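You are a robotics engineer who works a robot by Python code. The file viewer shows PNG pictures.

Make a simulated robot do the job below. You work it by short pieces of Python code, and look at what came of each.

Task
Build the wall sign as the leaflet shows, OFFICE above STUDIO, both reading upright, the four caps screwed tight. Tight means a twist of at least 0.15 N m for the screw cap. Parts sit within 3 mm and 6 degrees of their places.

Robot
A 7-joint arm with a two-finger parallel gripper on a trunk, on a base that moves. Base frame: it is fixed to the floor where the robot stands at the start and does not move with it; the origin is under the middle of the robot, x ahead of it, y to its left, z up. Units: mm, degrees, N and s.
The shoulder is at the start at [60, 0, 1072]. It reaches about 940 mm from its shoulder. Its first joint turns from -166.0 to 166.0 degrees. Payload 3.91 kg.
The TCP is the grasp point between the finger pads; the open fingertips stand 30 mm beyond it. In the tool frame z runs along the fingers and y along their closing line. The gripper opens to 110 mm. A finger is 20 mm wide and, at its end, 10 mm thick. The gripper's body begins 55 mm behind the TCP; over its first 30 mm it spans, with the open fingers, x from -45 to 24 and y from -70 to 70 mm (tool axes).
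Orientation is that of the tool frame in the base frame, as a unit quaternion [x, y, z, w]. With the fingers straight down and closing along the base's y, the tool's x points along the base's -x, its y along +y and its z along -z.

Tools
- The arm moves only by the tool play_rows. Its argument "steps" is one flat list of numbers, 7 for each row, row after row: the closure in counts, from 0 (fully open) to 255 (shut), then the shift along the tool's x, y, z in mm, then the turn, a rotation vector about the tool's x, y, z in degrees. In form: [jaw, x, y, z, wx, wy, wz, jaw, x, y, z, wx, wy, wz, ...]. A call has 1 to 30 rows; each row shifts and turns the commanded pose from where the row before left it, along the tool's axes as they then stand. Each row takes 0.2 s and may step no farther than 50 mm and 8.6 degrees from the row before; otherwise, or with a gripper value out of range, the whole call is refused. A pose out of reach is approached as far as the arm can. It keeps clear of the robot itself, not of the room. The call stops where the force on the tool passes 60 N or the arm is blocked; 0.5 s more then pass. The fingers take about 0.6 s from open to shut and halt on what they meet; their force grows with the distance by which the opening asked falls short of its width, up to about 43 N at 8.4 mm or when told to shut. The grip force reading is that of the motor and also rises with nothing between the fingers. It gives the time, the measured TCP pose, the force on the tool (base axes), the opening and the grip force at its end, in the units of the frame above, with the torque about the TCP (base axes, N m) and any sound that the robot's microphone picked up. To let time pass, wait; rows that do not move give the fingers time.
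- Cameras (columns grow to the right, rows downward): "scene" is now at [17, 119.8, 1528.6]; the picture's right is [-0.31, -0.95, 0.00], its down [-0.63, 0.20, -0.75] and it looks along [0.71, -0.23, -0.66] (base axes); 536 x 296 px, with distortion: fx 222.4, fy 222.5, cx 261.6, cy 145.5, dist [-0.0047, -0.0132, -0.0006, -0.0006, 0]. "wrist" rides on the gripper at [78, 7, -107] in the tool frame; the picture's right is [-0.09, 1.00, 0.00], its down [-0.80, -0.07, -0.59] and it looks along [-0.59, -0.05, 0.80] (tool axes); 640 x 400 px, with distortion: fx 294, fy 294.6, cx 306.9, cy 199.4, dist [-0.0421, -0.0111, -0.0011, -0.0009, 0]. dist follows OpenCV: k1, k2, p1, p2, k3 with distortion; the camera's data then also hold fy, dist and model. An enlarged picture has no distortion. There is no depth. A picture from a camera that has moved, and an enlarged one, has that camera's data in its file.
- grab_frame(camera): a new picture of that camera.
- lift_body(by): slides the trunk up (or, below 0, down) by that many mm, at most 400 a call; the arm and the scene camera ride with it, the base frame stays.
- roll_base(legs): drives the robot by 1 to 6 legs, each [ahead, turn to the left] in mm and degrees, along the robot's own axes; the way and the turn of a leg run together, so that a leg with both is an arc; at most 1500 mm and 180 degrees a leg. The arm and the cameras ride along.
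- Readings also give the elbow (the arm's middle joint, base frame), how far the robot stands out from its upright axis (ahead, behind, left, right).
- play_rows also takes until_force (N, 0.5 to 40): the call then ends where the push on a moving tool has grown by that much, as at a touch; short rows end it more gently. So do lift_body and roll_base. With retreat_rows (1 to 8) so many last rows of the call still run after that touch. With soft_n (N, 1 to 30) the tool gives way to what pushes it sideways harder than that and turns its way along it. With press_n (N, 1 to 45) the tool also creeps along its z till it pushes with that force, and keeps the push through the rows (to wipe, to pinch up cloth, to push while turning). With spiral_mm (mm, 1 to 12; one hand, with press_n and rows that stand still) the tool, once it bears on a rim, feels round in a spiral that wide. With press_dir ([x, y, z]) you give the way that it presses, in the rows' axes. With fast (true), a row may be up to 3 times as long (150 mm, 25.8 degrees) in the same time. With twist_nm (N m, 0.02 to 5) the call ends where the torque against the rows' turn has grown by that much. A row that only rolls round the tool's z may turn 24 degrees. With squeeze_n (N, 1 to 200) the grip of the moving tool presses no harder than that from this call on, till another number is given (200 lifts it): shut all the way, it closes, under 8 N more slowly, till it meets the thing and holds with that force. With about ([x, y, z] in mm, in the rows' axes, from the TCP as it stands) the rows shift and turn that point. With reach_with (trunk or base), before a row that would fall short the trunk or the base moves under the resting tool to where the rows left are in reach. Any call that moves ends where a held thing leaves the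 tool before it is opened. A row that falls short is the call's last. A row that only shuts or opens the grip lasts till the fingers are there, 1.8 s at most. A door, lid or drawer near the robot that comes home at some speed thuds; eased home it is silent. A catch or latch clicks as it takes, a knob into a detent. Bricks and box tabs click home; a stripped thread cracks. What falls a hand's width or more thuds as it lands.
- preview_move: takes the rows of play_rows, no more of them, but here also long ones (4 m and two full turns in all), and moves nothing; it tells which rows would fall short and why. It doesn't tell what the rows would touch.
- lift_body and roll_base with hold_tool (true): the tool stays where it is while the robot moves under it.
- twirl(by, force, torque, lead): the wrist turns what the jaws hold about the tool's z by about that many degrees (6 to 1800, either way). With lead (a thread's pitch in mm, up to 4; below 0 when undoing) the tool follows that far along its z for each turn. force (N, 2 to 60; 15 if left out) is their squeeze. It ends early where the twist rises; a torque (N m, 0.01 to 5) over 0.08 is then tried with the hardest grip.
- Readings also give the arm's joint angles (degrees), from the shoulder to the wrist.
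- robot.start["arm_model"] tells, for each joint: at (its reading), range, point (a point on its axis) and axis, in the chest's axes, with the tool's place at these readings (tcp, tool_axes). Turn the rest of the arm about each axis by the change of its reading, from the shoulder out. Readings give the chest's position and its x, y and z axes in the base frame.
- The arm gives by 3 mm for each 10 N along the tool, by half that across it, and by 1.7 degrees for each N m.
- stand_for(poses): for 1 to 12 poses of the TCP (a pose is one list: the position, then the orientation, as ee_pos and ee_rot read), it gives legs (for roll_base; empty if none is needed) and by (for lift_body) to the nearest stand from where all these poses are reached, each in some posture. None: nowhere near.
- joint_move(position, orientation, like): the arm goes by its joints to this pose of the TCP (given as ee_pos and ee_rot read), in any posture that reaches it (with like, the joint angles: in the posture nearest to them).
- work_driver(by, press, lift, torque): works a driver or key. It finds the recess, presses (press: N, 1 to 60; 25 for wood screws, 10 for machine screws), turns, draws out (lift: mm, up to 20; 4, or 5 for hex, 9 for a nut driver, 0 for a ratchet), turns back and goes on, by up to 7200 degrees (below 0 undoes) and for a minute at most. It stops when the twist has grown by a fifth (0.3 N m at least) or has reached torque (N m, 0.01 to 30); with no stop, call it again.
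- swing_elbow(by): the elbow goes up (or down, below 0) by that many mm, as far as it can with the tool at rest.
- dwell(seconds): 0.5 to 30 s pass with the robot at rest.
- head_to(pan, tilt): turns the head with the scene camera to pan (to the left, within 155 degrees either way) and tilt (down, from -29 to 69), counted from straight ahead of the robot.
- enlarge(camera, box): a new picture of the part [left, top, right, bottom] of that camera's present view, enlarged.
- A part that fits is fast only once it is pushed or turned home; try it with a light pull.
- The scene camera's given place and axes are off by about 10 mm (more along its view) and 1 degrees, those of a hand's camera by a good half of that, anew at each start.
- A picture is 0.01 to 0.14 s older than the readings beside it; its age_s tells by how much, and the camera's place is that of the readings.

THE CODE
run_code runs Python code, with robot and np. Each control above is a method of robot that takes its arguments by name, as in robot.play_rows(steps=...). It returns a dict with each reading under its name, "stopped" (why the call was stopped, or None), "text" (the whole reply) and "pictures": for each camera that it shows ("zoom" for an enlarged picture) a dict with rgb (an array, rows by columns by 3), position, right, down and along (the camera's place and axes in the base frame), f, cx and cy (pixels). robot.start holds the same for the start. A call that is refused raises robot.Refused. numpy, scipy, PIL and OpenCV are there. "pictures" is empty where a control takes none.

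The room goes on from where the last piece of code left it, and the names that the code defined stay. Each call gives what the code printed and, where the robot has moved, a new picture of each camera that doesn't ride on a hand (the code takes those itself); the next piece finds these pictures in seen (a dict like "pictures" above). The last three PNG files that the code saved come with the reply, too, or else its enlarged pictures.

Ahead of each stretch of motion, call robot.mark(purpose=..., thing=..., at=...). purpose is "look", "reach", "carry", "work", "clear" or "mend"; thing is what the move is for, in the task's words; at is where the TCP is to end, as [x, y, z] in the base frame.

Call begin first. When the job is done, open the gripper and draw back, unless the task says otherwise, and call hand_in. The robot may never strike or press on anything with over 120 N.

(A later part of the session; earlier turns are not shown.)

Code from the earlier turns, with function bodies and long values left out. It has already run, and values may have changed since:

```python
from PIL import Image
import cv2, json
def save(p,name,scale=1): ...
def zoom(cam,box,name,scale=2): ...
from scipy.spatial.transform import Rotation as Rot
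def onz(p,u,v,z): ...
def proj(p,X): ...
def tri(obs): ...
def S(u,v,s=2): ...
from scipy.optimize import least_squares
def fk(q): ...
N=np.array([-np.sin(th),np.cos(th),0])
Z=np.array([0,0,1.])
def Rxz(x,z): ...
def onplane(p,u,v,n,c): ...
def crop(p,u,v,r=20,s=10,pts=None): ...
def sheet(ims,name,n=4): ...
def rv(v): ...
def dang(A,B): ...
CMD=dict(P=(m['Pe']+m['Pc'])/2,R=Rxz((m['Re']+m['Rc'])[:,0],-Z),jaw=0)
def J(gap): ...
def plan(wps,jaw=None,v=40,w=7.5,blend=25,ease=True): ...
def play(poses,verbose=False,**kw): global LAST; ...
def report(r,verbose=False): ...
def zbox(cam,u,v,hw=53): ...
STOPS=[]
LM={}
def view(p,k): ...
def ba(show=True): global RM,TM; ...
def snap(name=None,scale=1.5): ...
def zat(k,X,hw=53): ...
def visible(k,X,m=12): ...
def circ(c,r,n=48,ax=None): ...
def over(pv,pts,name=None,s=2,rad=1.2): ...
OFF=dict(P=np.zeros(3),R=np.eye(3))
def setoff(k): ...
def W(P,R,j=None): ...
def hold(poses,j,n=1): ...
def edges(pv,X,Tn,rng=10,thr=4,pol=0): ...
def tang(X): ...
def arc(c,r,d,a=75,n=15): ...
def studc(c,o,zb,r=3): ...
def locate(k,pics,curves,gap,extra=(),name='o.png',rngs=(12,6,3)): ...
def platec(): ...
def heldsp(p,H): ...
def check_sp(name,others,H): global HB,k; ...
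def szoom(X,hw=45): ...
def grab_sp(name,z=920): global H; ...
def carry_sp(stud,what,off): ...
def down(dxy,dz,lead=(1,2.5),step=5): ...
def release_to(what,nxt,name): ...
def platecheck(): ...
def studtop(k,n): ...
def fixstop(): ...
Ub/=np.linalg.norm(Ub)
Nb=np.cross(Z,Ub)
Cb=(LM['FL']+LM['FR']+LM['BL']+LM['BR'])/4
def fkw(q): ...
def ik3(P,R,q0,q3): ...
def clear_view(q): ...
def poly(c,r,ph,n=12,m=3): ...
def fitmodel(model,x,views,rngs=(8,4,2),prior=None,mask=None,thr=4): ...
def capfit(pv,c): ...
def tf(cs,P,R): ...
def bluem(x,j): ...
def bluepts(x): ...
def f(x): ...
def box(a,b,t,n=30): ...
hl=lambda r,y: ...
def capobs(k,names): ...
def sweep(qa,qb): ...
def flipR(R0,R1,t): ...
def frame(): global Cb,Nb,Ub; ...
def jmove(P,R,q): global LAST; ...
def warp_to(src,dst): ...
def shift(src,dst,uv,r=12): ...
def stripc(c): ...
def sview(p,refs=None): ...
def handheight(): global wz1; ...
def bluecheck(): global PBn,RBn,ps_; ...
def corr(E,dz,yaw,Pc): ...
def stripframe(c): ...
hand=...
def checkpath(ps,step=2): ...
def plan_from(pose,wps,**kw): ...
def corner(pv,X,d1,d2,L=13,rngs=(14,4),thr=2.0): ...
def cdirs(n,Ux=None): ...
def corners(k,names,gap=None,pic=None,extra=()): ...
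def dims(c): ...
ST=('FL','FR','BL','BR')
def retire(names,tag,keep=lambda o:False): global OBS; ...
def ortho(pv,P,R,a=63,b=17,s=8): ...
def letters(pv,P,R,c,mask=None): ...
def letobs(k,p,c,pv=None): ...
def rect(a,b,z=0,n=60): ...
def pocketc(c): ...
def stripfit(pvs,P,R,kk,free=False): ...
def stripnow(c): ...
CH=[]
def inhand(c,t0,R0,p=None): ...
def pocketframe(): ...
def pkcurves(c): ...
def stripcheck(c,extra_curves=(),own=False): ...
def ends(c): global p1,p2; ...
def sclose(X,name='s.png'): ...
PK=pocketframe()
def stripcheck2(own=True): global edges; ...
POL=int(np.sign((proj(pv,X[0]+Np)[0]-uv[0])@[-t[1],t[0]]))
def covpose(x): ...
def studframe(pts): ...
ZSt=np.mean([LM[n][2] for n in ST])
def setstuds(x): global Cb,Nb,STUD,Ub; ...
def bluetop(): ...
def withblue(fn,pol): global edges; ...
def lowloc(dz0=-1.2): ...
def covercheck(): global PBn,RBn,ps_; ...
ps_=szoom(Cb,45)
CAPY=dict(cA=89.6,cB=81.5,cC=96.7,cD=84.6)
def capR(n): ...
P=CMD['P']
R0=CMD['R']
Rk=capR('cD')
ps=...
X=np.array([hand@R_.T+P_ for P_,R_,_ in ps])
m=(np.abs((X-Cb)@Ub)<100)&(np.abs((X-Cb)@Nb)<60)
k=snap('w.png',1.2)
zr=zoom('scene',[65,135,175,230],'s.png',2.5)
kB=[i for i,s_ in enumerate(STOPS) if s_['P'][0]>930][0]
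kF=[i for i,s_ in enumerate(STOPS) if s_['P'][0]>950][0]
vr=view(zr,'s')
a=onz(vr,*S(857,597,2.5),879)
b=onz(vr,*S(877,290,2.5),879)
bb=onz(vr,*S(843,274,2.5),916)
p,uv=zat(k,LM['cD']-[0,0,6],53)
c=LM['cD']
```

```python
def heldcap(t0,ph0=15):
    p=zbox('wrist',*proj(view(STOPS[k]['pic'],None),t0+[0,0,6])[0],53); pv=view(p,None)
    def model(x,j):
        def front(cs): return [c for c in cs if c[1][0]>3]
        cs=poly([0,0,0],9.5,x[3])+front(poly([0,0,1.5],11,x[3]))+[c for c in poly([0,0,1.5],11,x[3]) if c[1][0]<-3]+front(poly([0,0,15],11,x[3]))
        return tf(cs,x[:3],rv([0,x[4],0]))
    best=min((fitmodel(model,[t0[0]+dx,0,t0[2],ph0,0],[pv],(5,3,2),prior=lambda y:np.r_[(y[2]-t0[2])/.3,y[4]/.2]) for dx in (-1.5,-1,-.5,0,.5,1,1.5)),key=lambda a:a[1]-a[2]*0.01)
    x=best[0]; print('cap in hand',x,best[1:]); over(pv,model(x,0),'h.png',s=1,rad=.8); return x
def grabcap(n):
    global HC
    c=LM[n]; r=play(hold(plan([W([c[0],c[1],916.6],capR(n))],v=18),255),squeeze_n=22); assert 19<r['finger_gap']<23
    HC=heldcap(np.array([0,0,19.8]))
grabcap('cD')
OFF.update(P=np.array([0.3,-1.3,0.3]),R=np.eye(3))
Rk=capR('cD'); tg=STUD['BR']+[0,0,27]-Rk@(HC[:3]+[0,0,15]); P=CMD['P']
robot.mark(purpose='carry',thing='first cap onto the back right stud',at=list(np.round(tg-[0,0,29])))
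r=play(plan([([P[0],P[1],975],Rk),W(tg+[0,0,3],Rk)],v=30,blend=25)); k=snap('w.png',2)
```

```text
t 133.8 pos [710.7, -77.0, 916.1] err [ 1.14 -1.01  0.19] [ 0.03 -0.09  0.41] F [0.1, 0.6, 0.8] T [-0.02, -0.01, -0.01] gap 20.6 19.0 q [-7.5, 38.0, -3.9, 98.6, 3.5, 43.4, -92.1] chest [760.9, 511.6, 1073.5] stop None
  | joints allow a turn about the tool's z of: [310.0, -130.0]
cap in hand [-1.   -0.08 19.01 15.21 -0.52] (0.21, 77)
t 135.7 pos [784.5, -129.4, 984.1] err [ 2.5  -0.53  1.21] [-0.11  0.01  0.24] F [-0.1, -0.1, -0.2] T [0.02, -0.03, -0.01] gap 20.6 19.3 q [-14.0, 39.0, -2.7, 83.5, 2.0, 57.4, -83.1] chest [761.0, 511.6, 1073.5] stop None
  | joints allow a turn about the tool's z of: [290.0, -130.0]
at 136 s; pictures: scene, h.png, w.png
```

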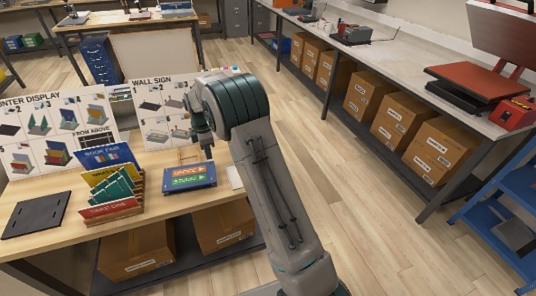

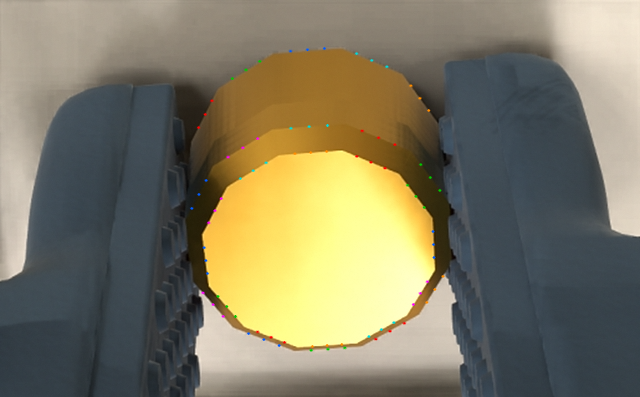

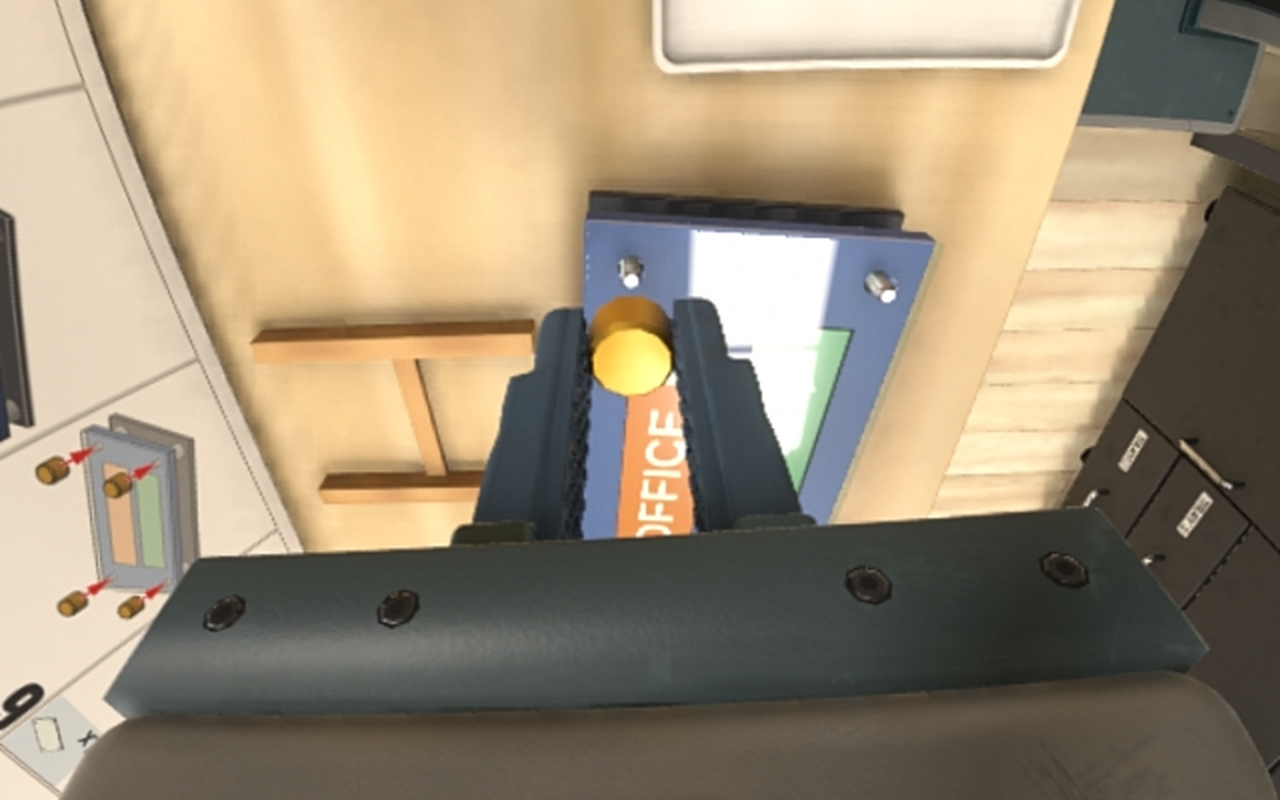

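```python
def pnp(k,obs):
    st=STOPS[k]
    def f(x):
        st['P']=st['P0']+x[:3]; st['R']=rv(x[3:])@st['R0']; return np.r_[np.concatenate([(proj(view(p,k),X)[0]-uv)/sg for p,uv,X,sg in obs]),x[:3]/1.0,x[3:5]/0.08,x[5]/0.2]
    s=least_squares(f,np.zeros(6)); f(s.x); print('pnp',s.x,np.abs(s.fun[:-6]).max().round(1),len(obs)); setoff(k)
def findtop(k,X,R=3.5):
    """stud top: the flat disc of r 1.8 mm near X"""
    p,uv=zat(k,X); pv=view(p,k); im,G,Y=ortho(pv,X,np.eye(3),R+3,R+3,10); g=im.astype(np.float32).mean(2)
    yy,xx=np.mgrid[-24:25,-24:25]; rr=np.hypot(xx,yy); ker=(rr<=15).astype(np.float32); ker/=ker.sum(); ring=((rr>=19.5)&(rr<=23)).astype(np.float32); ring/=ring.sum()
    m=cv2.filter2D(g,-1,ker); sd=np.sqrt(np.maximum(cv2.filter2D(g*g,-1,ker)-m*m,0)); mr=cv2.filter2D(g,-1,ring); dr=np.sqrt(np.maximum(cv2.filter2D(g*g,-1,ring)-2*m*mr+m*m,0))
    sc_=dr/(sd+2); sc_[np.linalg.norm(G,axis=2)>R]=0; i=np.unravel_index(sc_.argmax(),sc_.shape)
    x,med,n=fitmodel(lambda x,j:[circ([x[0],x[1],X[2]],1.8,32)],Y[i][:2],[pv],(3,2)); u2=proj(pv,np.r_[x,X[2]])[0]
    CH.append(crop(p,*u2,r=50,s=2,pts=proj(pv,circ(np.r_[x,X[2]],1.8,12)))); return (p,u2,X,0.5)
def patch(k,X,r=7):
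    p,uv=zat(k,X); return ortho(view(p,k),X,np.eye(3),r,r,8)[0],p
def findpatch(k,X,T):
    im,p=patch(k,X,11); res=cv2.matchTemplate(im,T,cv2.TM_CCOEFF_NORMED); _,mx,_,loc=cv2.minMaxLoc(res); d=(np.array(loc)-(np.array(res.shape[::-1])-1)/2)/8
    u2=proj(view(p,k),X+[d[0],d[1],0])[0]; CH.append(crop(p,*u2,r=50,s=2,pts=u2)); print('patch',d,round(mx,2)); return (p,u2,X,1.5) if mx>0.85 else None
def caperr(n):
    st=STOPS[k]; e=st['P']+st['R']@(HC[:3]+rv([0,HC[4],0])@[0,0,15])-STUD[n]; print('cap bottom minus stud top',e); return e
CH=[]; pnp(k,[findtop(k,STUD[n]) for n in ('BR','FR')]); HC=heldcap(HC[:3]); e=caperr('BR')
FE=[Cb-94.5*Ub-54.5*Nb-[0,0,37],Cb-94.5*Ub+54.5*Nb-[0,0,37],Cb-94.7*Ub-54.7*Nb-[0,0,11]]; FT=[patch(k,X)[0] for X in FE]
r=play(plan([(CMD['P']-e+[0,0.3,2.5],None)],v=20)); k=snap()
pnp(k,[findtop(k,STUD['FR'])]+[o for o in (findpatch(k,X,T_) for X,T_ in zip(FE,FT)) if o]); e=caperr('BR'); sheet(CH,'ch.png',6)
```

```text
pnp [-2.2  -0.88  0.31  0.03  0.01 -0.32] 0.4 2
OFF [ 0.57 -2.    0.97] [-0.07  0.05 -0.15]
cap in hand [-1.04 -0.07 19.08 15.16 -0.58] (0.24, 79)
cap bottom minus stud top [ 0.43 -0.76 30.6 ]
t 136.9 pos [781.4, -129.0, 955.4] err [-0.17 -1.2   0.61] [-0.11  0.01  0.24] F [0.6, -1.2, -0.1] T [-0.01, 0.03, 0.02] gap 20.6 19.2 q [-14.7, 40.8, -4.1, 85.2, 3.3, 54.0, -84.2] chest [762.9, 511.8, 1072.1] stop None
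  | joints allow a turn about the tool's z of: [290.0, -130.0]
patch [0.75 0.12] 0.99
patch [ 0.12 -0.12] 0.99
patch [0.88 0.25] 0.96
pnp [-1.04 -0.17  0.95  0.02 -0.   -0.32] 1.0 4
OFF [-1.27 -1.46  1.72] [-0.09  0.04 -0.09]
cap bottom minus stud top [-1.83  0.83  3.26]
at 137 s; pictures: scene, h.png, ch.png
```

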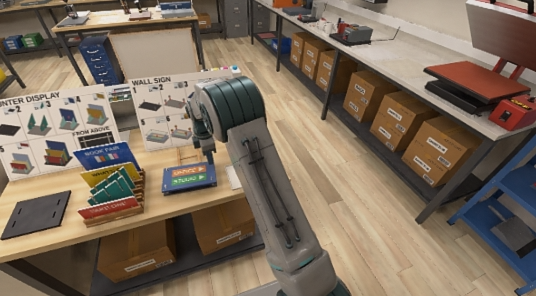

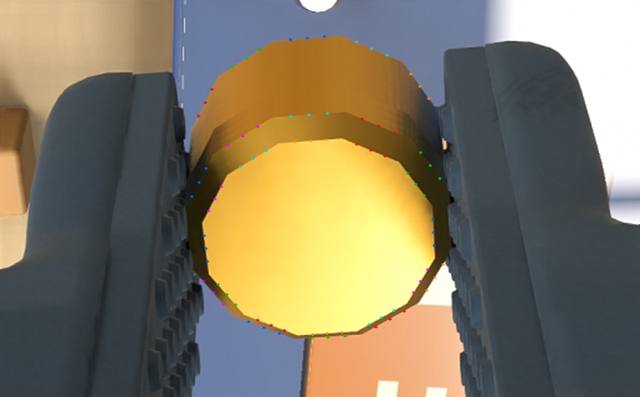

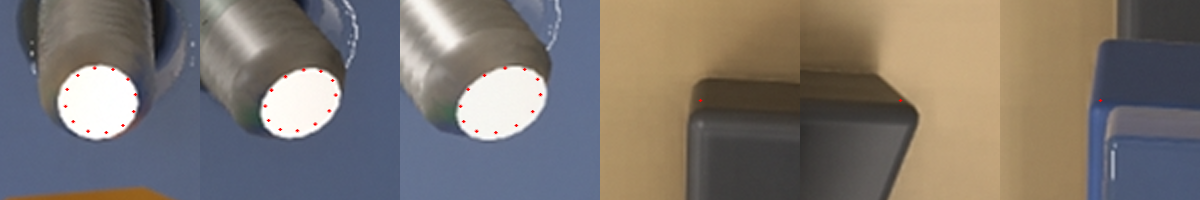

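```python
def findtop(k,X,R=3.5):
    p,uv=zat(k,X); pv=view(p,k); im,G,Y=ortho(pv,X,np.eye(3),R+3,R+3,10); g=im.astype(np.float32).mean(2)
    yy,xx=np.mgrid[-26:27,-26:27]; rr=np.hypot(xx,yy); ker=(rr<=17).astype(np.float32); ker/=ker.sum(); ring=((rr>=21.5)&(rr<=25)).astype(np.float32); ring/=ring.sum()
    m=cv2.filter2D(g,-1,ker); sd=np.sqrt(np.maximum(cv2.filter2D(g*g,-1,ker)-m*m,0)); mr=cv2.filter2D(g,-1,ring); dr=np.sqrt(np.maximum(cv2.filter2D(g*g,-1,ring)-2*m*mr+m*m,0))
    sc_=dr/(sd+2); sc_[np.linalg.norm(G,axis=2)>R]=0; i=np.unravel_index(sc_.argmax(),sc_.shape)
    x,med,n=fitmodel(lambda x,j:[circ([x[0],x[1],X[2]],x[2],32)],np.r_[Y[i][:2],2.0],[pv],(3,2),prior=lambda y:np.r_[(y[2]-2)/.01]); u2=proj(pv,np.r_[x[:2],X[2]])[0]
    CH.append(crop(p,*u2,r=50,s=2,pts=proj(pv,circ(np.r_[x[:2],X[2]],x[2],12)))); return (p,u2,X,0.5)
r=play([(CMD['P']-e*[1,1,0]-[0,0,z_],CMD['R'],255) for z_ in (1.0,e[2]-1.0)],until_force=5); fixstop(); k=snap(); CH=[]
pnp(k,[findtop(k,STUD['FR'])]+[o for o in (findpatch(k,X,T_) for X,T_ in zip(FE,FT)) if o]); e=caperr('BR'); sheet(CH,'ch.png',4)
```

```text
t 137.6 pos [782.9, -129.6, 951.7] err [-0.5  -0.97 -0.84] [-0.11  0.01  0.24] F [0.4, -1.0, -0.6] T [-0.01, -0.03, -0.01] gap 20.6 19.0 q [-14.8, 41.1, -4.0, 85.1, 3.3, 53.8, -84.1] chest [762.8, 512.0, 1072.0] stop None
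  | joints allow a turn about the tool's z of: [290.0, -130.0]
patch [ 0.62 -0.12] 0.99
patch [ 0.  -0.5] 0.99
patch [0.75 0.  ] 0.95
pnp [-1.    0.13  1.05  0.01 -0.02 -0.25] 0.9 4
OFF [-1.83 -1.09  0.8 ] [-0.08  0.   -0.03]
cap bottom minus stud top [-0.54  0.37  0.08]
at 138 s; pictures: scene, ch.png
```

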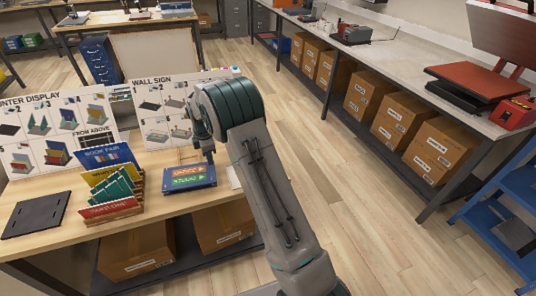

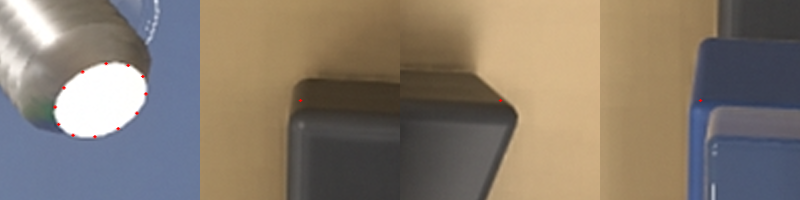

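```python
z0=CMD['P'][2]
r=play([(CMD['P']-e*[1,.8,0]-[0,0,z_],CMD['R'],255) for z_ in (0.0,1.5,3,4.5,6,7.5)],until_force=4); fixstop(); k=snap(); CH=[]
pnp(k,[findtop(k,STUD['FR'])]+[o for o in (findpatch(k,X,T_) for X,T_ in zip(FE,FT)) if o]); HC=heldcap(HC[:3]); e=caperr('BR')
def sstud(n,name='s.png'):
    p=szoom(STUD[n],45); uv=proj(view(p,'s'),STUD[n])[0]; Image.fromarray(crop(p,*uv,r=70,s=4.5)).save(name)
sstud('BR')
```

```text
t 139.1 pos [783.3, -129.7, 950.4] err [-0.64 -0.77  5.36] [-0.11  0.01  0.24] F [0.0, 0.4, -0.6] T [0.04, 0.02, 0.01] gap 20.6 18.6 q [-14.9, 41.4, -4.0, 85.1, 3.3, 53.5, -84.0] chest [762.8, 512.1, 1072.0] stop stopped in row 5: the force on the tool changed by as much as was asked; the commanded pose now lies on the row's line, as far along as the tool got
  | joints allow a turn about the tool's z of: [290.0, -130.0]
  | stopped in row 5: the force on the tool changed by as much as was asked; the commanded pose now lies on the row's line, as far along as the tool got
patch [0.62 0.  ] 0.99
patch [0.5  0.12] 0.99
patch [0.75 0.12] 0.93
pnp [-0.72 -0.07  0.14 -0.   -0.01 -0.08] 0.7 4
OFF [-1.58 -1.34  0.75] [-0.09  0.03  0.1 ]
Traceback (most recent call last):
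  File "code99", line 8, in heldcap
    best=min((fitmodel(model,[t0[0]+dx,0,t0[2],ph0,0],[pv],(5,3,2),prior=lambda y:np.r_[(y[2]-t0[2])/.3,y[4]/.2]) for dx in (-1.5,-1,-.5,0,.5,1,1.5)),key=lambda a:a[1]-a[2]*0.01)
  File "code99", line 8, in <genexpr>
    best=min((fitmodel(model,[t0[0]+dx,0,t0[2],ph0,0],[pv],(5,3,2),prior=lambda y:np.r_[(y[2]-t0[2])/.3,y[4]/.2]) for dx in (-1.5,-1,-.5,0,.5,1,1.5)),key=lambda a:a[1]-a[2]*0.01)
              ~~~~~~~~^^^^^^^^^^^^^^^^^^^^^^^^^^^^^^^^^^^^^^^^^^^^^^^^^^^^^^^^^^^^^^^^^^^^^^^^^^^^^^^^^^^^^^^^^^^
  File "code42", line 16, in fitmodel
    s=least_squares(f,x,loss='cauchy' if rng==rngs[-1] else 'soft_l1'); x=s.x
  File "code42", line 14, in f
    e=[((proj(pv,np.vstack(model(y,j)))-E[j][0])*E[j][1]).sum(1)[E[j][2]]/.4 for j,pv in enumerate(views)]
         ~~~~~~~~~~~~~~~~~~~~~~~~~~~~~~^~~~~~~~
ValueError: operands could not be broadcast together with shapes (72,2) (81,2)
at 139 s; pictures: scene, 461_zoom.png, 462_zoom.png, 463_zoom.png
```

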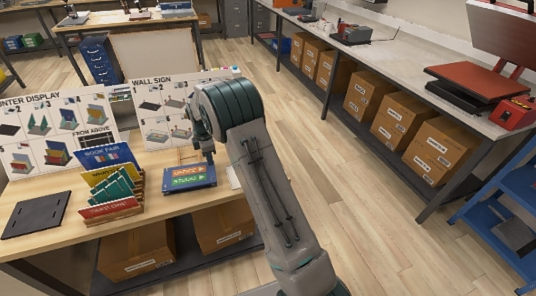

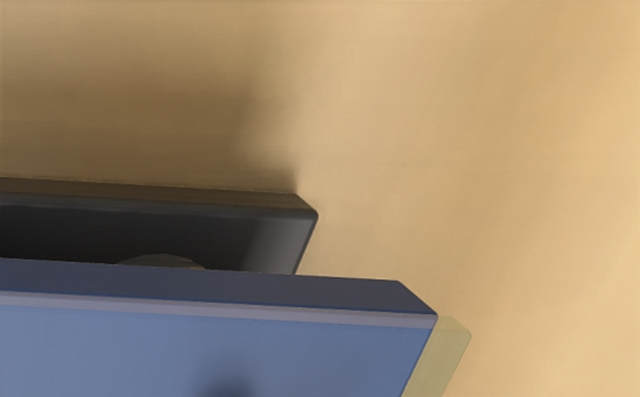

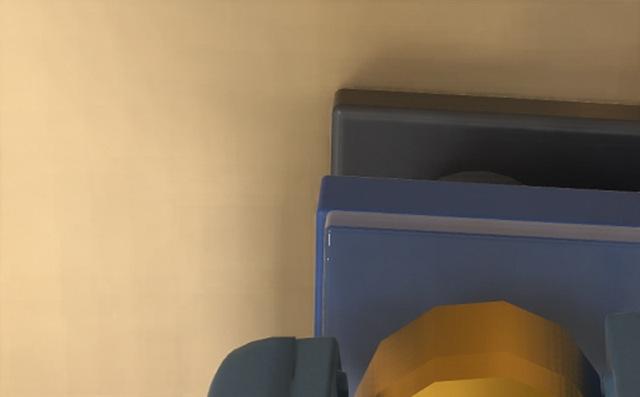

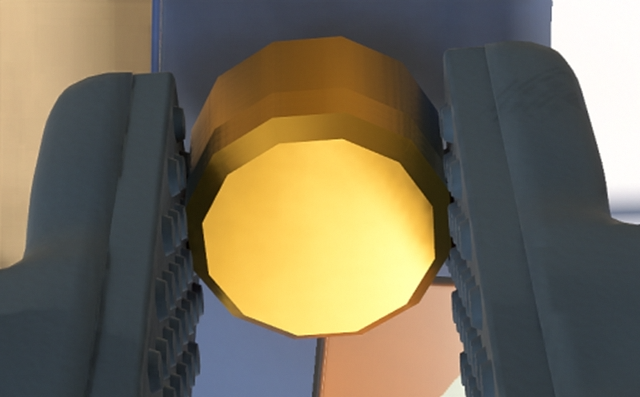

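```python
def heldcap(t0,ph0=15):
    p=zbox('wrist',*proj(view(STOPS[k]['pic'],None),t0+[0,0,6])[0],53); pv=view(p,None)
    cx_=np.array([c[1][0] for c in poly([0,0,0],11,ph0)]); fr=np.nonzero(cx_>3)[0]; bk=np.nonzero(cx_<-3)[0]
    def model(x,j):
        A=poly([0,0,1.5],11,x[3]); B=poly([0,0,15],11,x[3])
        return tf(poly([0,0,0],9.5,x[3])+[A[i] for i in fr]+[A[i] for i in bk]+[B[i] for i in fr],x[:3],rv([0,x[4],0]))
    best=min((fitmodel(model,[t0[0]+dx,0,t0[2],ph0,0],[pv],(5,3,2),prior=lambda y:np.r_[(y[2]-t0[2])/.3,y[4]/.2]) for dx in (-1.5,-1,-.5,0,.5,1,1.5)),key=lambda a:a[1]-a[2]*0.01)
    x=best[0]; print('cap in hand',x,best[1:]); over(pv,model(x,0),'h.png',s=1,rad=.8); return x
HC=heldcap(HC[:3]); e=caperr('BR')
def sstud(n,name='s.png'):
    p=szoom(STUD[n],45); uv=proj(view(p,'s'),STUD[n])[0]; Image.fromarray(crop(p,*uv,r=70,s=4.5)).save(name)
sstud('BR')
```

```text
cap in hand [-1.07 -0.08 19.08 15.05 -0.56] (0.23, 75)
cap bottom minus stud top [ 0.26 -0.18 -2.92]
at 139 s; pictures: h.png, s.png
```

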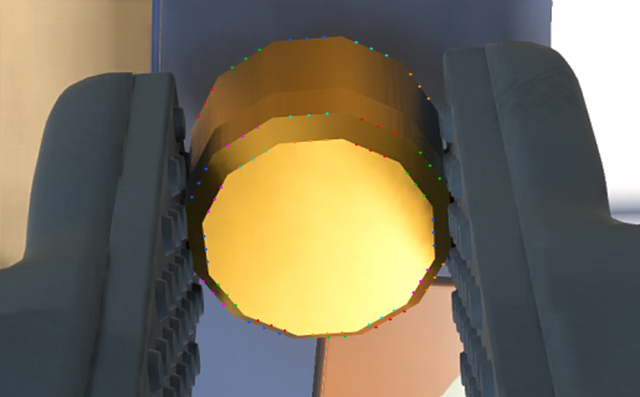

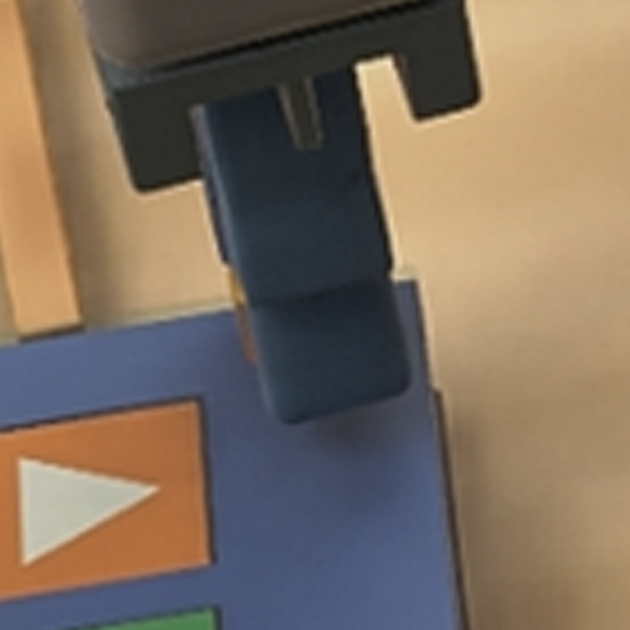

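```python
def roll(deg,about=None,jaw=None,step=24,**kw):
    global LAST
    n=int(np.ceil(abs(deg)/step)); jaw=CMD['jaw'] if jaw is None else jaw
    if about is not None: kw['about']=[float(a) for a in about]
    r=robot.play_rows(steps=[float(a) for a in [jaw,0,0,0,0,0,deg/n]*n],**kw); LAST=r
    Rm=Rot.from_quat(r['ee_rot']).as_matrix(); Rn=CMD['R']@rv([0,0,deg])
    if r['stopped']: Rn=Rxz(Rm[:,0],CMD['R'][:,2])
    if about is not None: CMD['P']=CMD['P']+(CMD['R']-Rn)@np.array(about)
    CMD['R']=Rn; CMD['jaw']=jaw
    if 'press_n' in kw: CMD['P'][2]=r['ee_pos'][2]-OFF['P'][2]
    report(r); return r
robot.mark(purpose='work',thing='first cap, screwed tight',at=list(np.round(STOPS[k]['P']-[0,0,4.7])))
r=roll(216,about=[HC[0],HC[1],0],press_n=4,twist_nm=0.15)
k=snap('w.png',1.2); print(STOPS[k]['P0']); ps_=szoom(Cb,45); save(ps_,'s.png',2)
```

```text
t 141.8 pos [783.9, -130.6, 949.3] err [-1.85 -0.72  0.75] [ 0.08  0.21 -0.18] F [-1.9, 2.6, 2.0] T [0.01, 0.04, 0.04] gap 20.6 19.4 q [-41.7, 51.5, -48.6, 84.7, 41.0, 62.9, 107.1] chest [762.5, 512.3, 1072.1] stop None
  | joints allow a turn about the tool's z of: [80.0, -340.0]
[ 783.97 -130.28  949.27]
at 142 s; pictures: scene, w.png, s.png
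```

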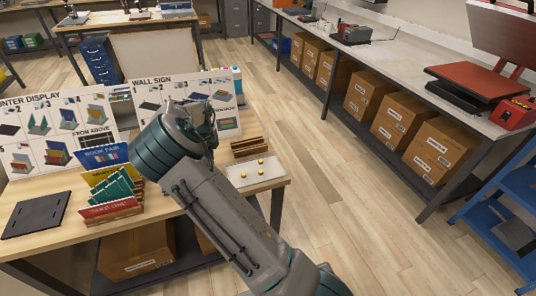

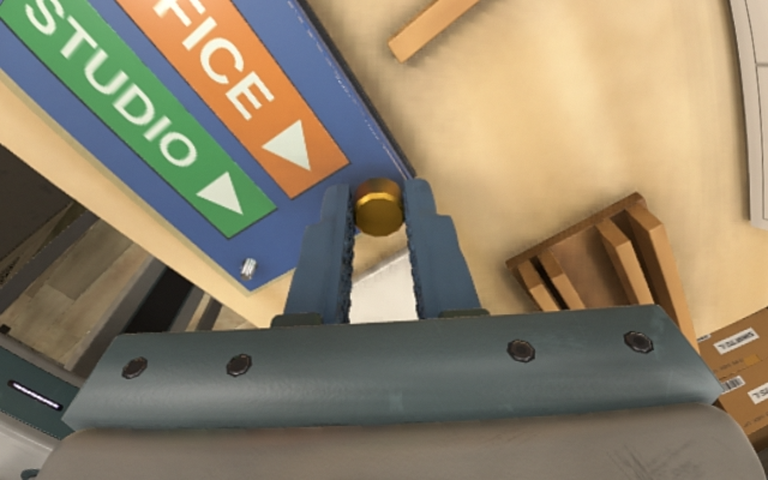

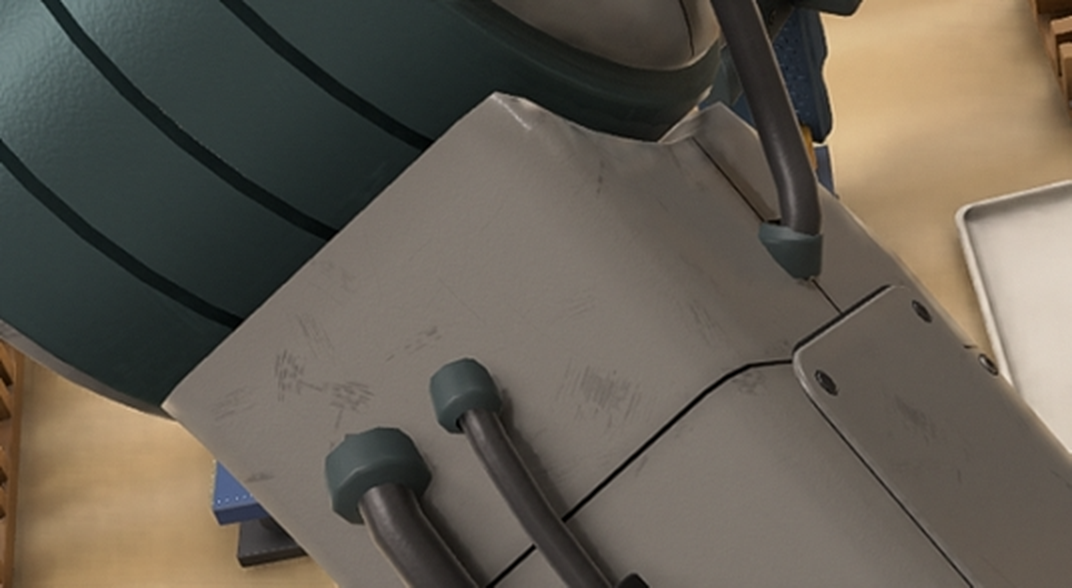

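```python
def signloc(rngs=(10,6,3,2)):
    st=STOPS[k]; pics=[]; cs=[]
    for c in 'fb': X=pkcurves(c); cs+=[X[0],X[1][::-1],X[2][::-1],X[3]]
    for a in (-45,0,45):
        X=PK['C']+PK['R']@[a,0,0]
        if visible(k,X,0): pics.append(zat(k,X,130)[0])
    withblue(lambda:locate(k,pics,cs,LAST['finger_gap'],[([-13,-12,17],[13,12,36])],rngs=rngs),POL)
def capnow(n):
    """height of a seated cap's top over its stud's top, from its size and place"""
    st=STOPS[k]; return st['P']+st['R']@HC[:3]-STUD[n]-[0,0,15]
signloc(); HC=heldcap(HC[:3]); e=caperr('BR')
```

```text
n 457 med 0.25 vs meas [-0.26 -0.45 -0.03 -0.06 -0.01  0.16] P [ 783.71 -130.73  949.24]
cap in hand [-1.16 -0.1  19.24 15.13 -0.4 ] (0.23, 77)
cap bottom minus stud top [-0.54  0.52 -4.18]
at 142 s; pictures: o.png, h.png
```

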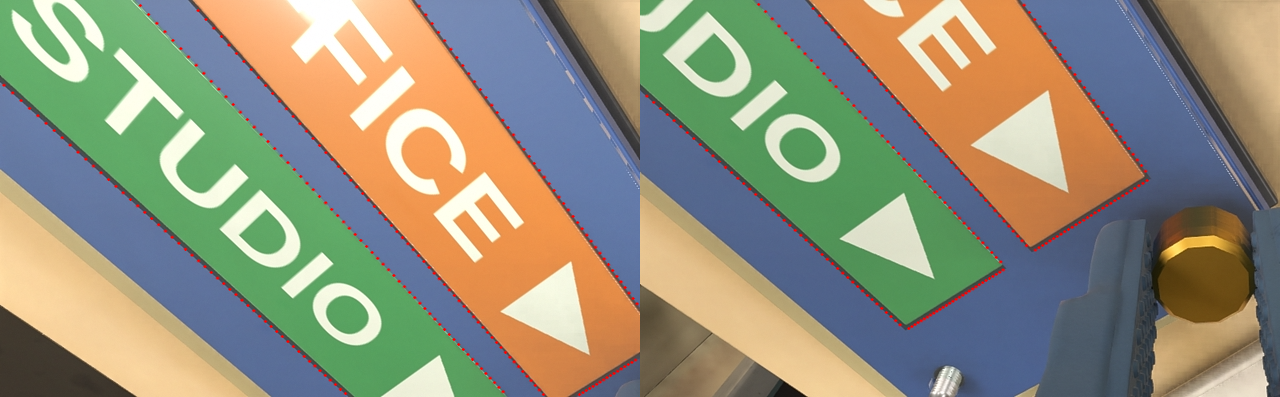

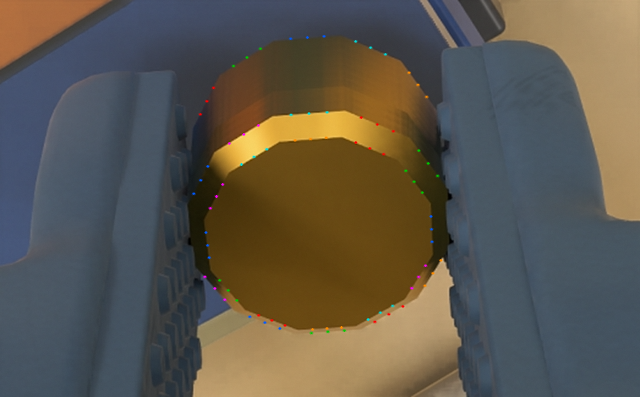

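```python
def back(deg,d,gap=29):
    j=J(gap); P=CMD['P']+d; R=CMD['R']; n=int(np.ceil((deg-8)/24))
    return play([(CMD['P'],R,j),(P,R@rv([0,0,-8]),j)]+[(P,R@rv([0,0,-8-(deg-8)*(i+1)/n]),j) for i in range(n)])
st=STOPS[k]; d=st['R']@[HC[0],HC[1],0]+[-0.25,0.35,0.3]
r=back(120,d); k=snap(); HC=heldcap(np.array([0,0,19.3]))
R_before=CMD['R'].copy()
r=robot.twirl(by=720,force=12,torque=0.07,lead=1.0); LAST=r; print(r['text'])
k=snap('w.png',1.2); print(dang(STOPS[k]['R'],R_before))
```

```text
t 143.9 pos [785.4, -130.1, 947.0] err [ 0.71 -1.41 -1.85] [0.02 0.16 0.28] F [0.6, 0.6, 0.6] T [0.02, 0.03, 0.01] gap 29.1 0.0 q [-26.3, 43.3, -21.5, 85.2, 17.7, 54.8, 2.0] chest [762.9, 512.0, 1072.6] stop None
  | joints allow a turn about the tool's z of: [200.0, -220.0]
cap in hand [-0.61  0.1  17.33 15.06 -0.55] (0.15, 26)
clock: 170.0
ee_pos: [784.8, -129.3, 947.4]
ee_rot: [-0.632, 0.775, 0.004, 0.002]
wrist_force: [0.8, -0.5, -0.4]
mean force: [-0.11, 0.17, -0.21]
ft_torque: [-0.02, 0.02, -0.01]
finger_gap: 34.6
gripper_force: 0.0
joint angles: [-39.8, 50.4, -44.9, 84.6, 38.0, 61.5, 169.0]
elbow: [889.9, 174.2, 1295.0]
trunk travel left (down, up): [-518.0, 92.0]
robot x, y, heading: [758.8, 513.5, -99.1]
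stands out: [735.0, 257.0, 258.0, 258.0]
chest position: [761.1, 512.2, 1072.4]
chest axes: [[-0.159, -0.9873, -0.0001], [0.9873, -0.159, 0.0], [-0.0001, -0.0001, 1.0]]
head pan, tilt: [-17.9, 41.4]
fingers rolled: 720.0
strokes: 5
[  0.16  -0.74 179.79]
at 170 s; pictures: scene, h.png, w.png
```

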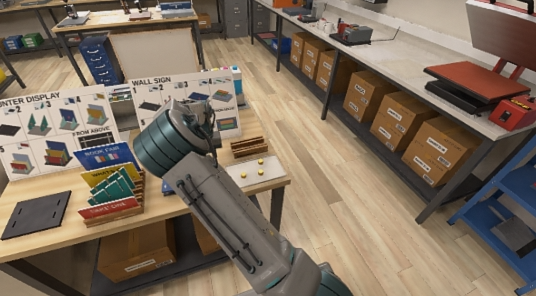

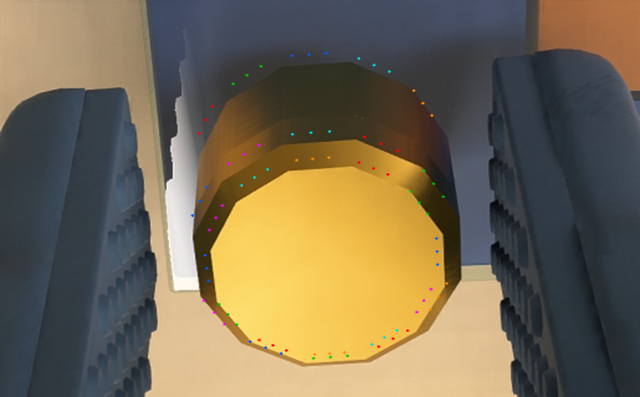

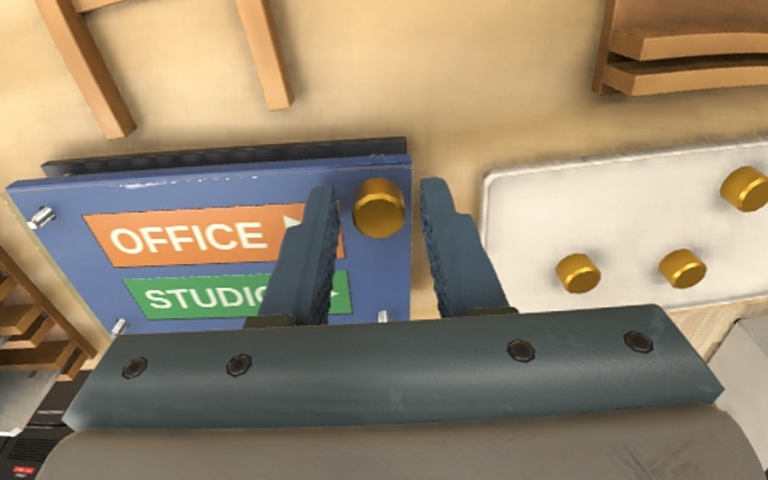

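```python
def resync(gap=None):
    st=STOPS[k]; CMD.update(P=st['P0'].copy(),R=st['R0'].copy(),jaw=J(LAST['finger_gap']) if gap is None else gap); st['Pcmd']=CMD['P'].copy(); st['Rcmd']=CMD['R'].copy()
resync()
def seatedcap(n,z0=10):
    """fit the cap on stud n in the base frame, axis held near the stud's"""
    c=STUD[n]+[0,0,z0]; p=zat(k,c-[0,0,6],53)[0]; pv=view(p,k); d=pv['position']-c; d[2]=0; d/=np.linalg.norm(d); res=[]
    for ph in (0,7.5,15,22.5):
        cx_=np.array([q[1]@d for q in poly([0,0,0],11,ph)]); fr=np.nonzero(cx_>3)[0]; bk=np.nonzero(cx_<-3)[0]
        def model(x,j,fr=fr,bk=bk):
            A=poly(x[:3]-[0,0,1.5],11,x[3]); B=poly(x[:3]-[0,0,15],11,x[3]); return poly(x[:3],9.5,x[3])+[A[i] for i in fr]+[A[i] for i in bk]+[B[i] for i in fr]
        for dz in (-2,0,2):
            x,med,nn=fitmodel(model,np.r_[c+[0,0,dz],ph],[pv],(9,5,3,2),prior=lambda y:(y[:2]-c[:2])/.03); res.append((med-nn*0.01,x,med,nn,model))
    _,x,med,nn,model=min(res,key=lambda a:a[0]); over(pv,model(x,0),'h.png',s=1,rad=.8); st=STOPS[k]
    print('cap',n,'off axis',x[:2]-c[:2],'gap to pane %.2f'%(x[2]-15-PK['C'][2]-3),'phase %.1f'%(x[3]%30),med,nn,'in tool',st['R'].T@(x[:3]-st['P'])); return x
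CH=[]; pnp(k,[findtop(k,STUD[n],5) for n in ('BL','FL')]); signloc(); setoff(k)
obs=[findtop(k,STUD[n],4) for n in ('BL','FL')]; print([onz(view(p,k),*uv,X[2])-X for p,uv,X,_ in obs])
x=seatedcap('BR',9)
```

```text
pnp [-15.1   -5.87   9.19   0.34  -0.21  -0.16] 4.8 2
OFF [-15.1   -5.87   9.19] [ 0.34 -0.21 -0.16]
n 768 med 0.26 vs meas [-1.58 -1.8  -0.5  -0.03  0.03  0.  ] P [ 783.01 -130.77  946.07]
OFF [-1.58 -1.8  -0.5 ] [-0.03  0.03  0.  ]
[array([-0.35,  1.46,  0.  ]), array([2.71, 2.35, 0.  ])]
cap BR off axis [-0.07  0.11] gap to pane 2.04 phase 4.9 0.12 68 in tool [-0.45 -0.16 17.45]
at 170 s; pictures: o.png, h.png
```

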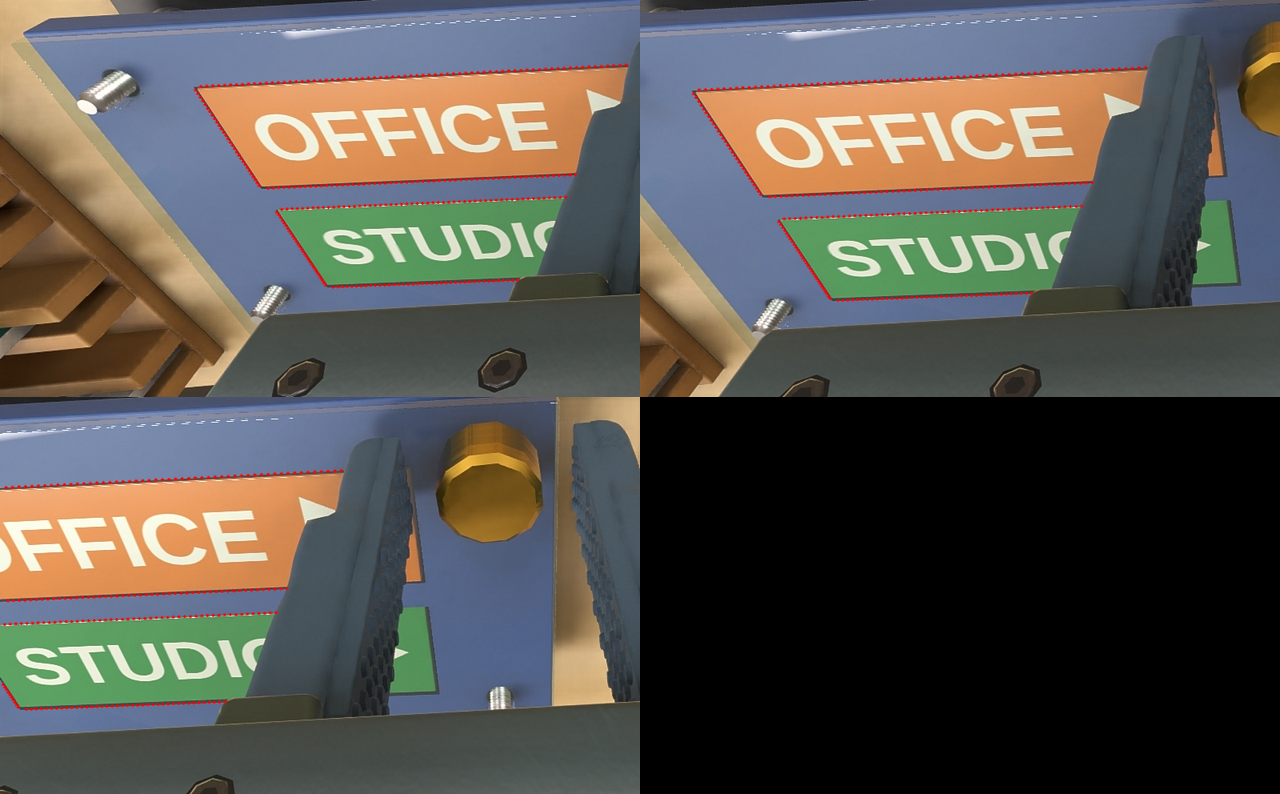

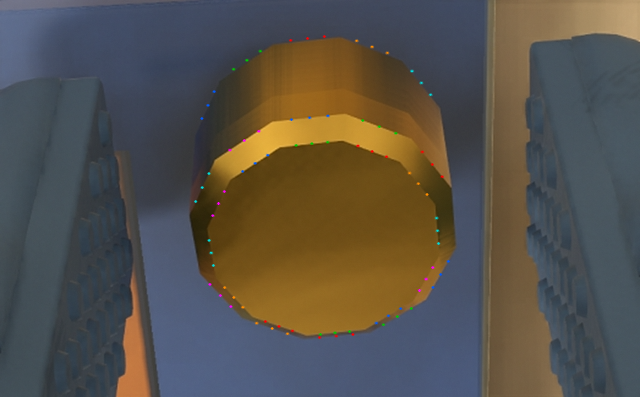

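```python
def tw(by,torque=0.07,force=12):
    global LAST,k
    Rb=CMD['R'].copy(); r=robot.twirl(by=by,force=force,torque=torque,lead=1.0); LAST=r
    k=snap('w.png',1.2); resync(); report(r); print('camera bearing',round(np.degrees(np.arctan2(Rb[1,0],Rb[0,0]))),'->',round(np.degrees(np.arctan2(CMD['R'][1,0],CMD['R'][0,0]))),'tilt',CMD['R'][:2,2]*57.3); return r
r=tw(900)
```

```text
t 199.2 pos [784.6, -131.2, 944.2] err [ 0.22 -0.89 -0.11] [-0.03  0.03  0.04] F [0.6, -0.8, 0.2] T [-0.01, -0.06, 0.0] gap 34.3 0.0 q [-19.3, 42.8, -10.5, 84.3, 8.2, 54.4, 48.0] chest [761.3, 512.2, 1072.4] stop the twist at the wrist rose to the torque asked for
  | mean force: [-0.64, 0.19, 0.65]
  | fingers rolled: 458.0
  | strokes: 5
  | stopped: the twist at the wrist rose to the torque asked for
camera bearing -102 -> 39 tilt [-0.46  0.71]
at 199 s; pictures: scene, w.png
```

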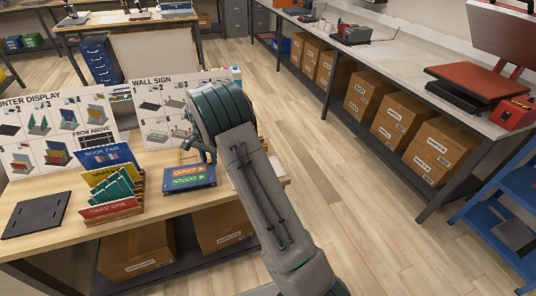

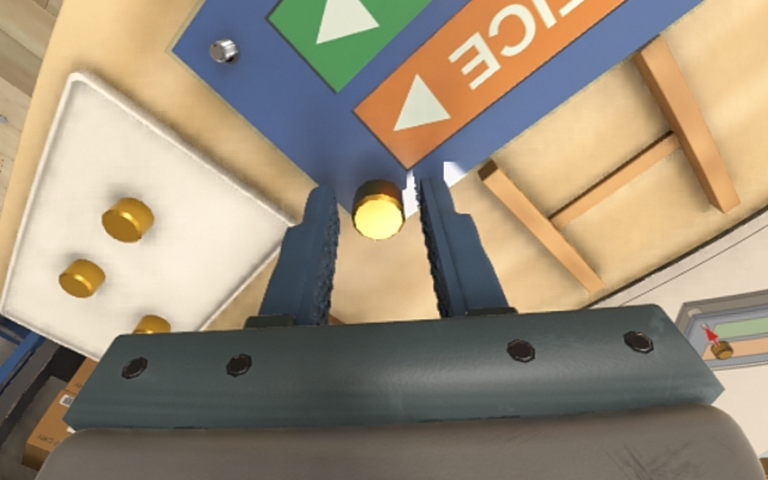

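```python
signloc(); CH=[]; o_=findtop(k,STUD['FR'],3); print('FR vs pockets',onz(view(o_[0],k),*o_[1],ZSt)-STUD['FR'])
x=seatedcap('BR',7.4)
ps_=szoom(Cb,45); pv=sview(ps_); over(pv,[circ(STUD[n],2,8) for n in ST]+[c[::3] for c in pkcurves('f')],'s.png',s=2,rad=1);
```

```text
n 166 med 0.01 vs meas [ 0.79  0.88 -0.1  -0.01 -0.01 -0.02] P [ 785.17 -129.43  944.22]
FR vs pockets [0.41 0.83 0.  ]
cap BR off axis [1.06 0.92] gap to pane 0.65 phase 28.2 0.14 82 in tool [-0.65 -0.29 16.99]
scene shift [ 0.33 -0.12] 2
at 199 s; pictures: o.png, h.png, s.png
```

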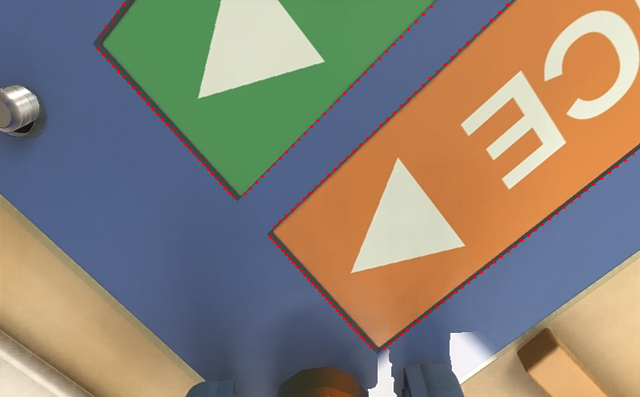

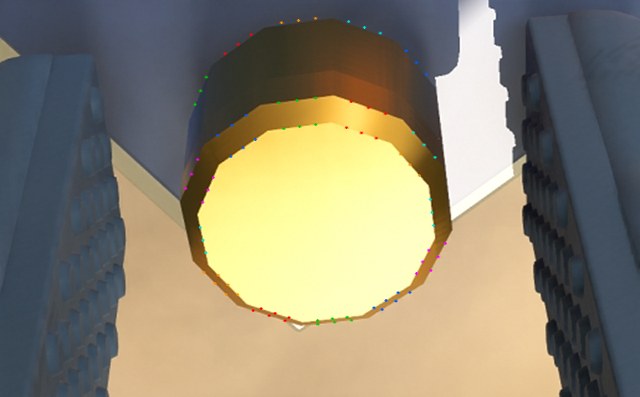

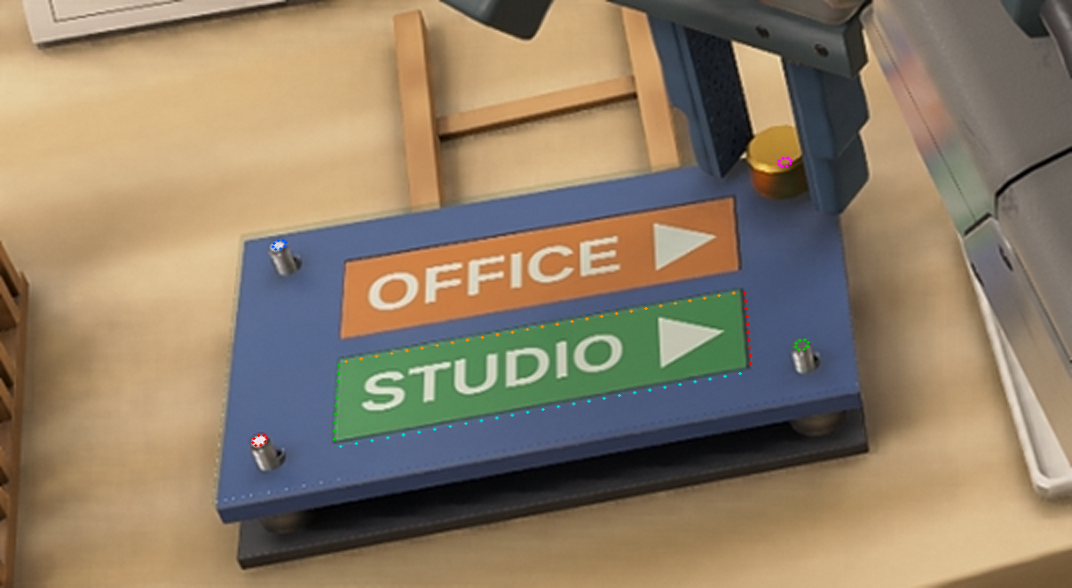

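```python
def tighten(ct,phase,deg=48,nm=0.24):
    """ct: the cap's top in the tool frame"""
    global k
    st=STOPS[k]; b=np.degrees(np.arctan2(st['R'][1,0],st['R'][0,0])); b+=((phase+15-b+15)%30)-15
    Rn=Rxz([np.cos(np.radians(b)),np.sin(np.radians(b)),0],-Z); d=st['R']@ct-Rn@[0,0,18.8]
    play(hold([(CMD['P']+d/2,rv(dang(Rn,st['R'])/2)@CMD['R'],J(27)),(CMD['P']+d,rv(dang(Rn,st['R']))@CMD['R'],J(27))],255),squeeze_n=30)
    OFF['P']=np.zeros(3); Rb=CMD['R'].copy(); T0=LAST['ft_torque']
    r=roll(deg,step=3,press_n=14,twist_nm=nm); print('turned',dang(Rot.from_quat(r['ee_rot']).as_matrix(),Rb),'T before',T0); k=snap(); return r
r=tighten(np.array([-0.95,-0.3,17.5]),28.2)
ps_=szoom(Cb,45); pv=sview(ps_); over(pv,[circ(STUD[n],2,8) for n in ST]+[c[::3] for c in pkcurves('f')],'s.png',s=2,rad=1); HC=heldcap(np.array([0,0,18.8]))
```

```text
t 200.5 pos [783.5, -130.5, 944.4] err [ 0.18 -0.03 -1.22] [-0.2   0.17 -0.3 ] F [1.7, -0.4, 0.2] T [-0.04, -0.06, -0.04] gap 20.6 27.8 q [-18.4, 42.2, -9.5, 85.1, 7.9, 53.2, 44.5] chest [761.5, 512.1, 1072.4] stop None
  | joints allow a turn about the tool's z of: [160.0, -260.0]
t 204.1 pos [781.7, -130.3, 944.5] err [-1.62  0.17  0.  ] [-0.11  0.34 -0.15] F [1.3, 0.5, 12.2] T [0.05, -0.05, 0.13] gap 20.7 28.4 q [-25.8, 43.7, -20.9, 85.1, 17.3, 54.4, 85.8] chest [761.9, 513.3, 1073.8] stop None
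  | joints allow a turn about the tool's z of: [110.0, -310.0]
turned [ -0.25   0.28 -48.15] T before [-0.04, -0.06, -0.04]
scene shift [ 1.08 -0.23] 1
cap in hand [ 0.4  -0.09 17.61 13.75 -0.74] (0.25, 79)
at 204 s; pictures: scene, s.png, h.png
```

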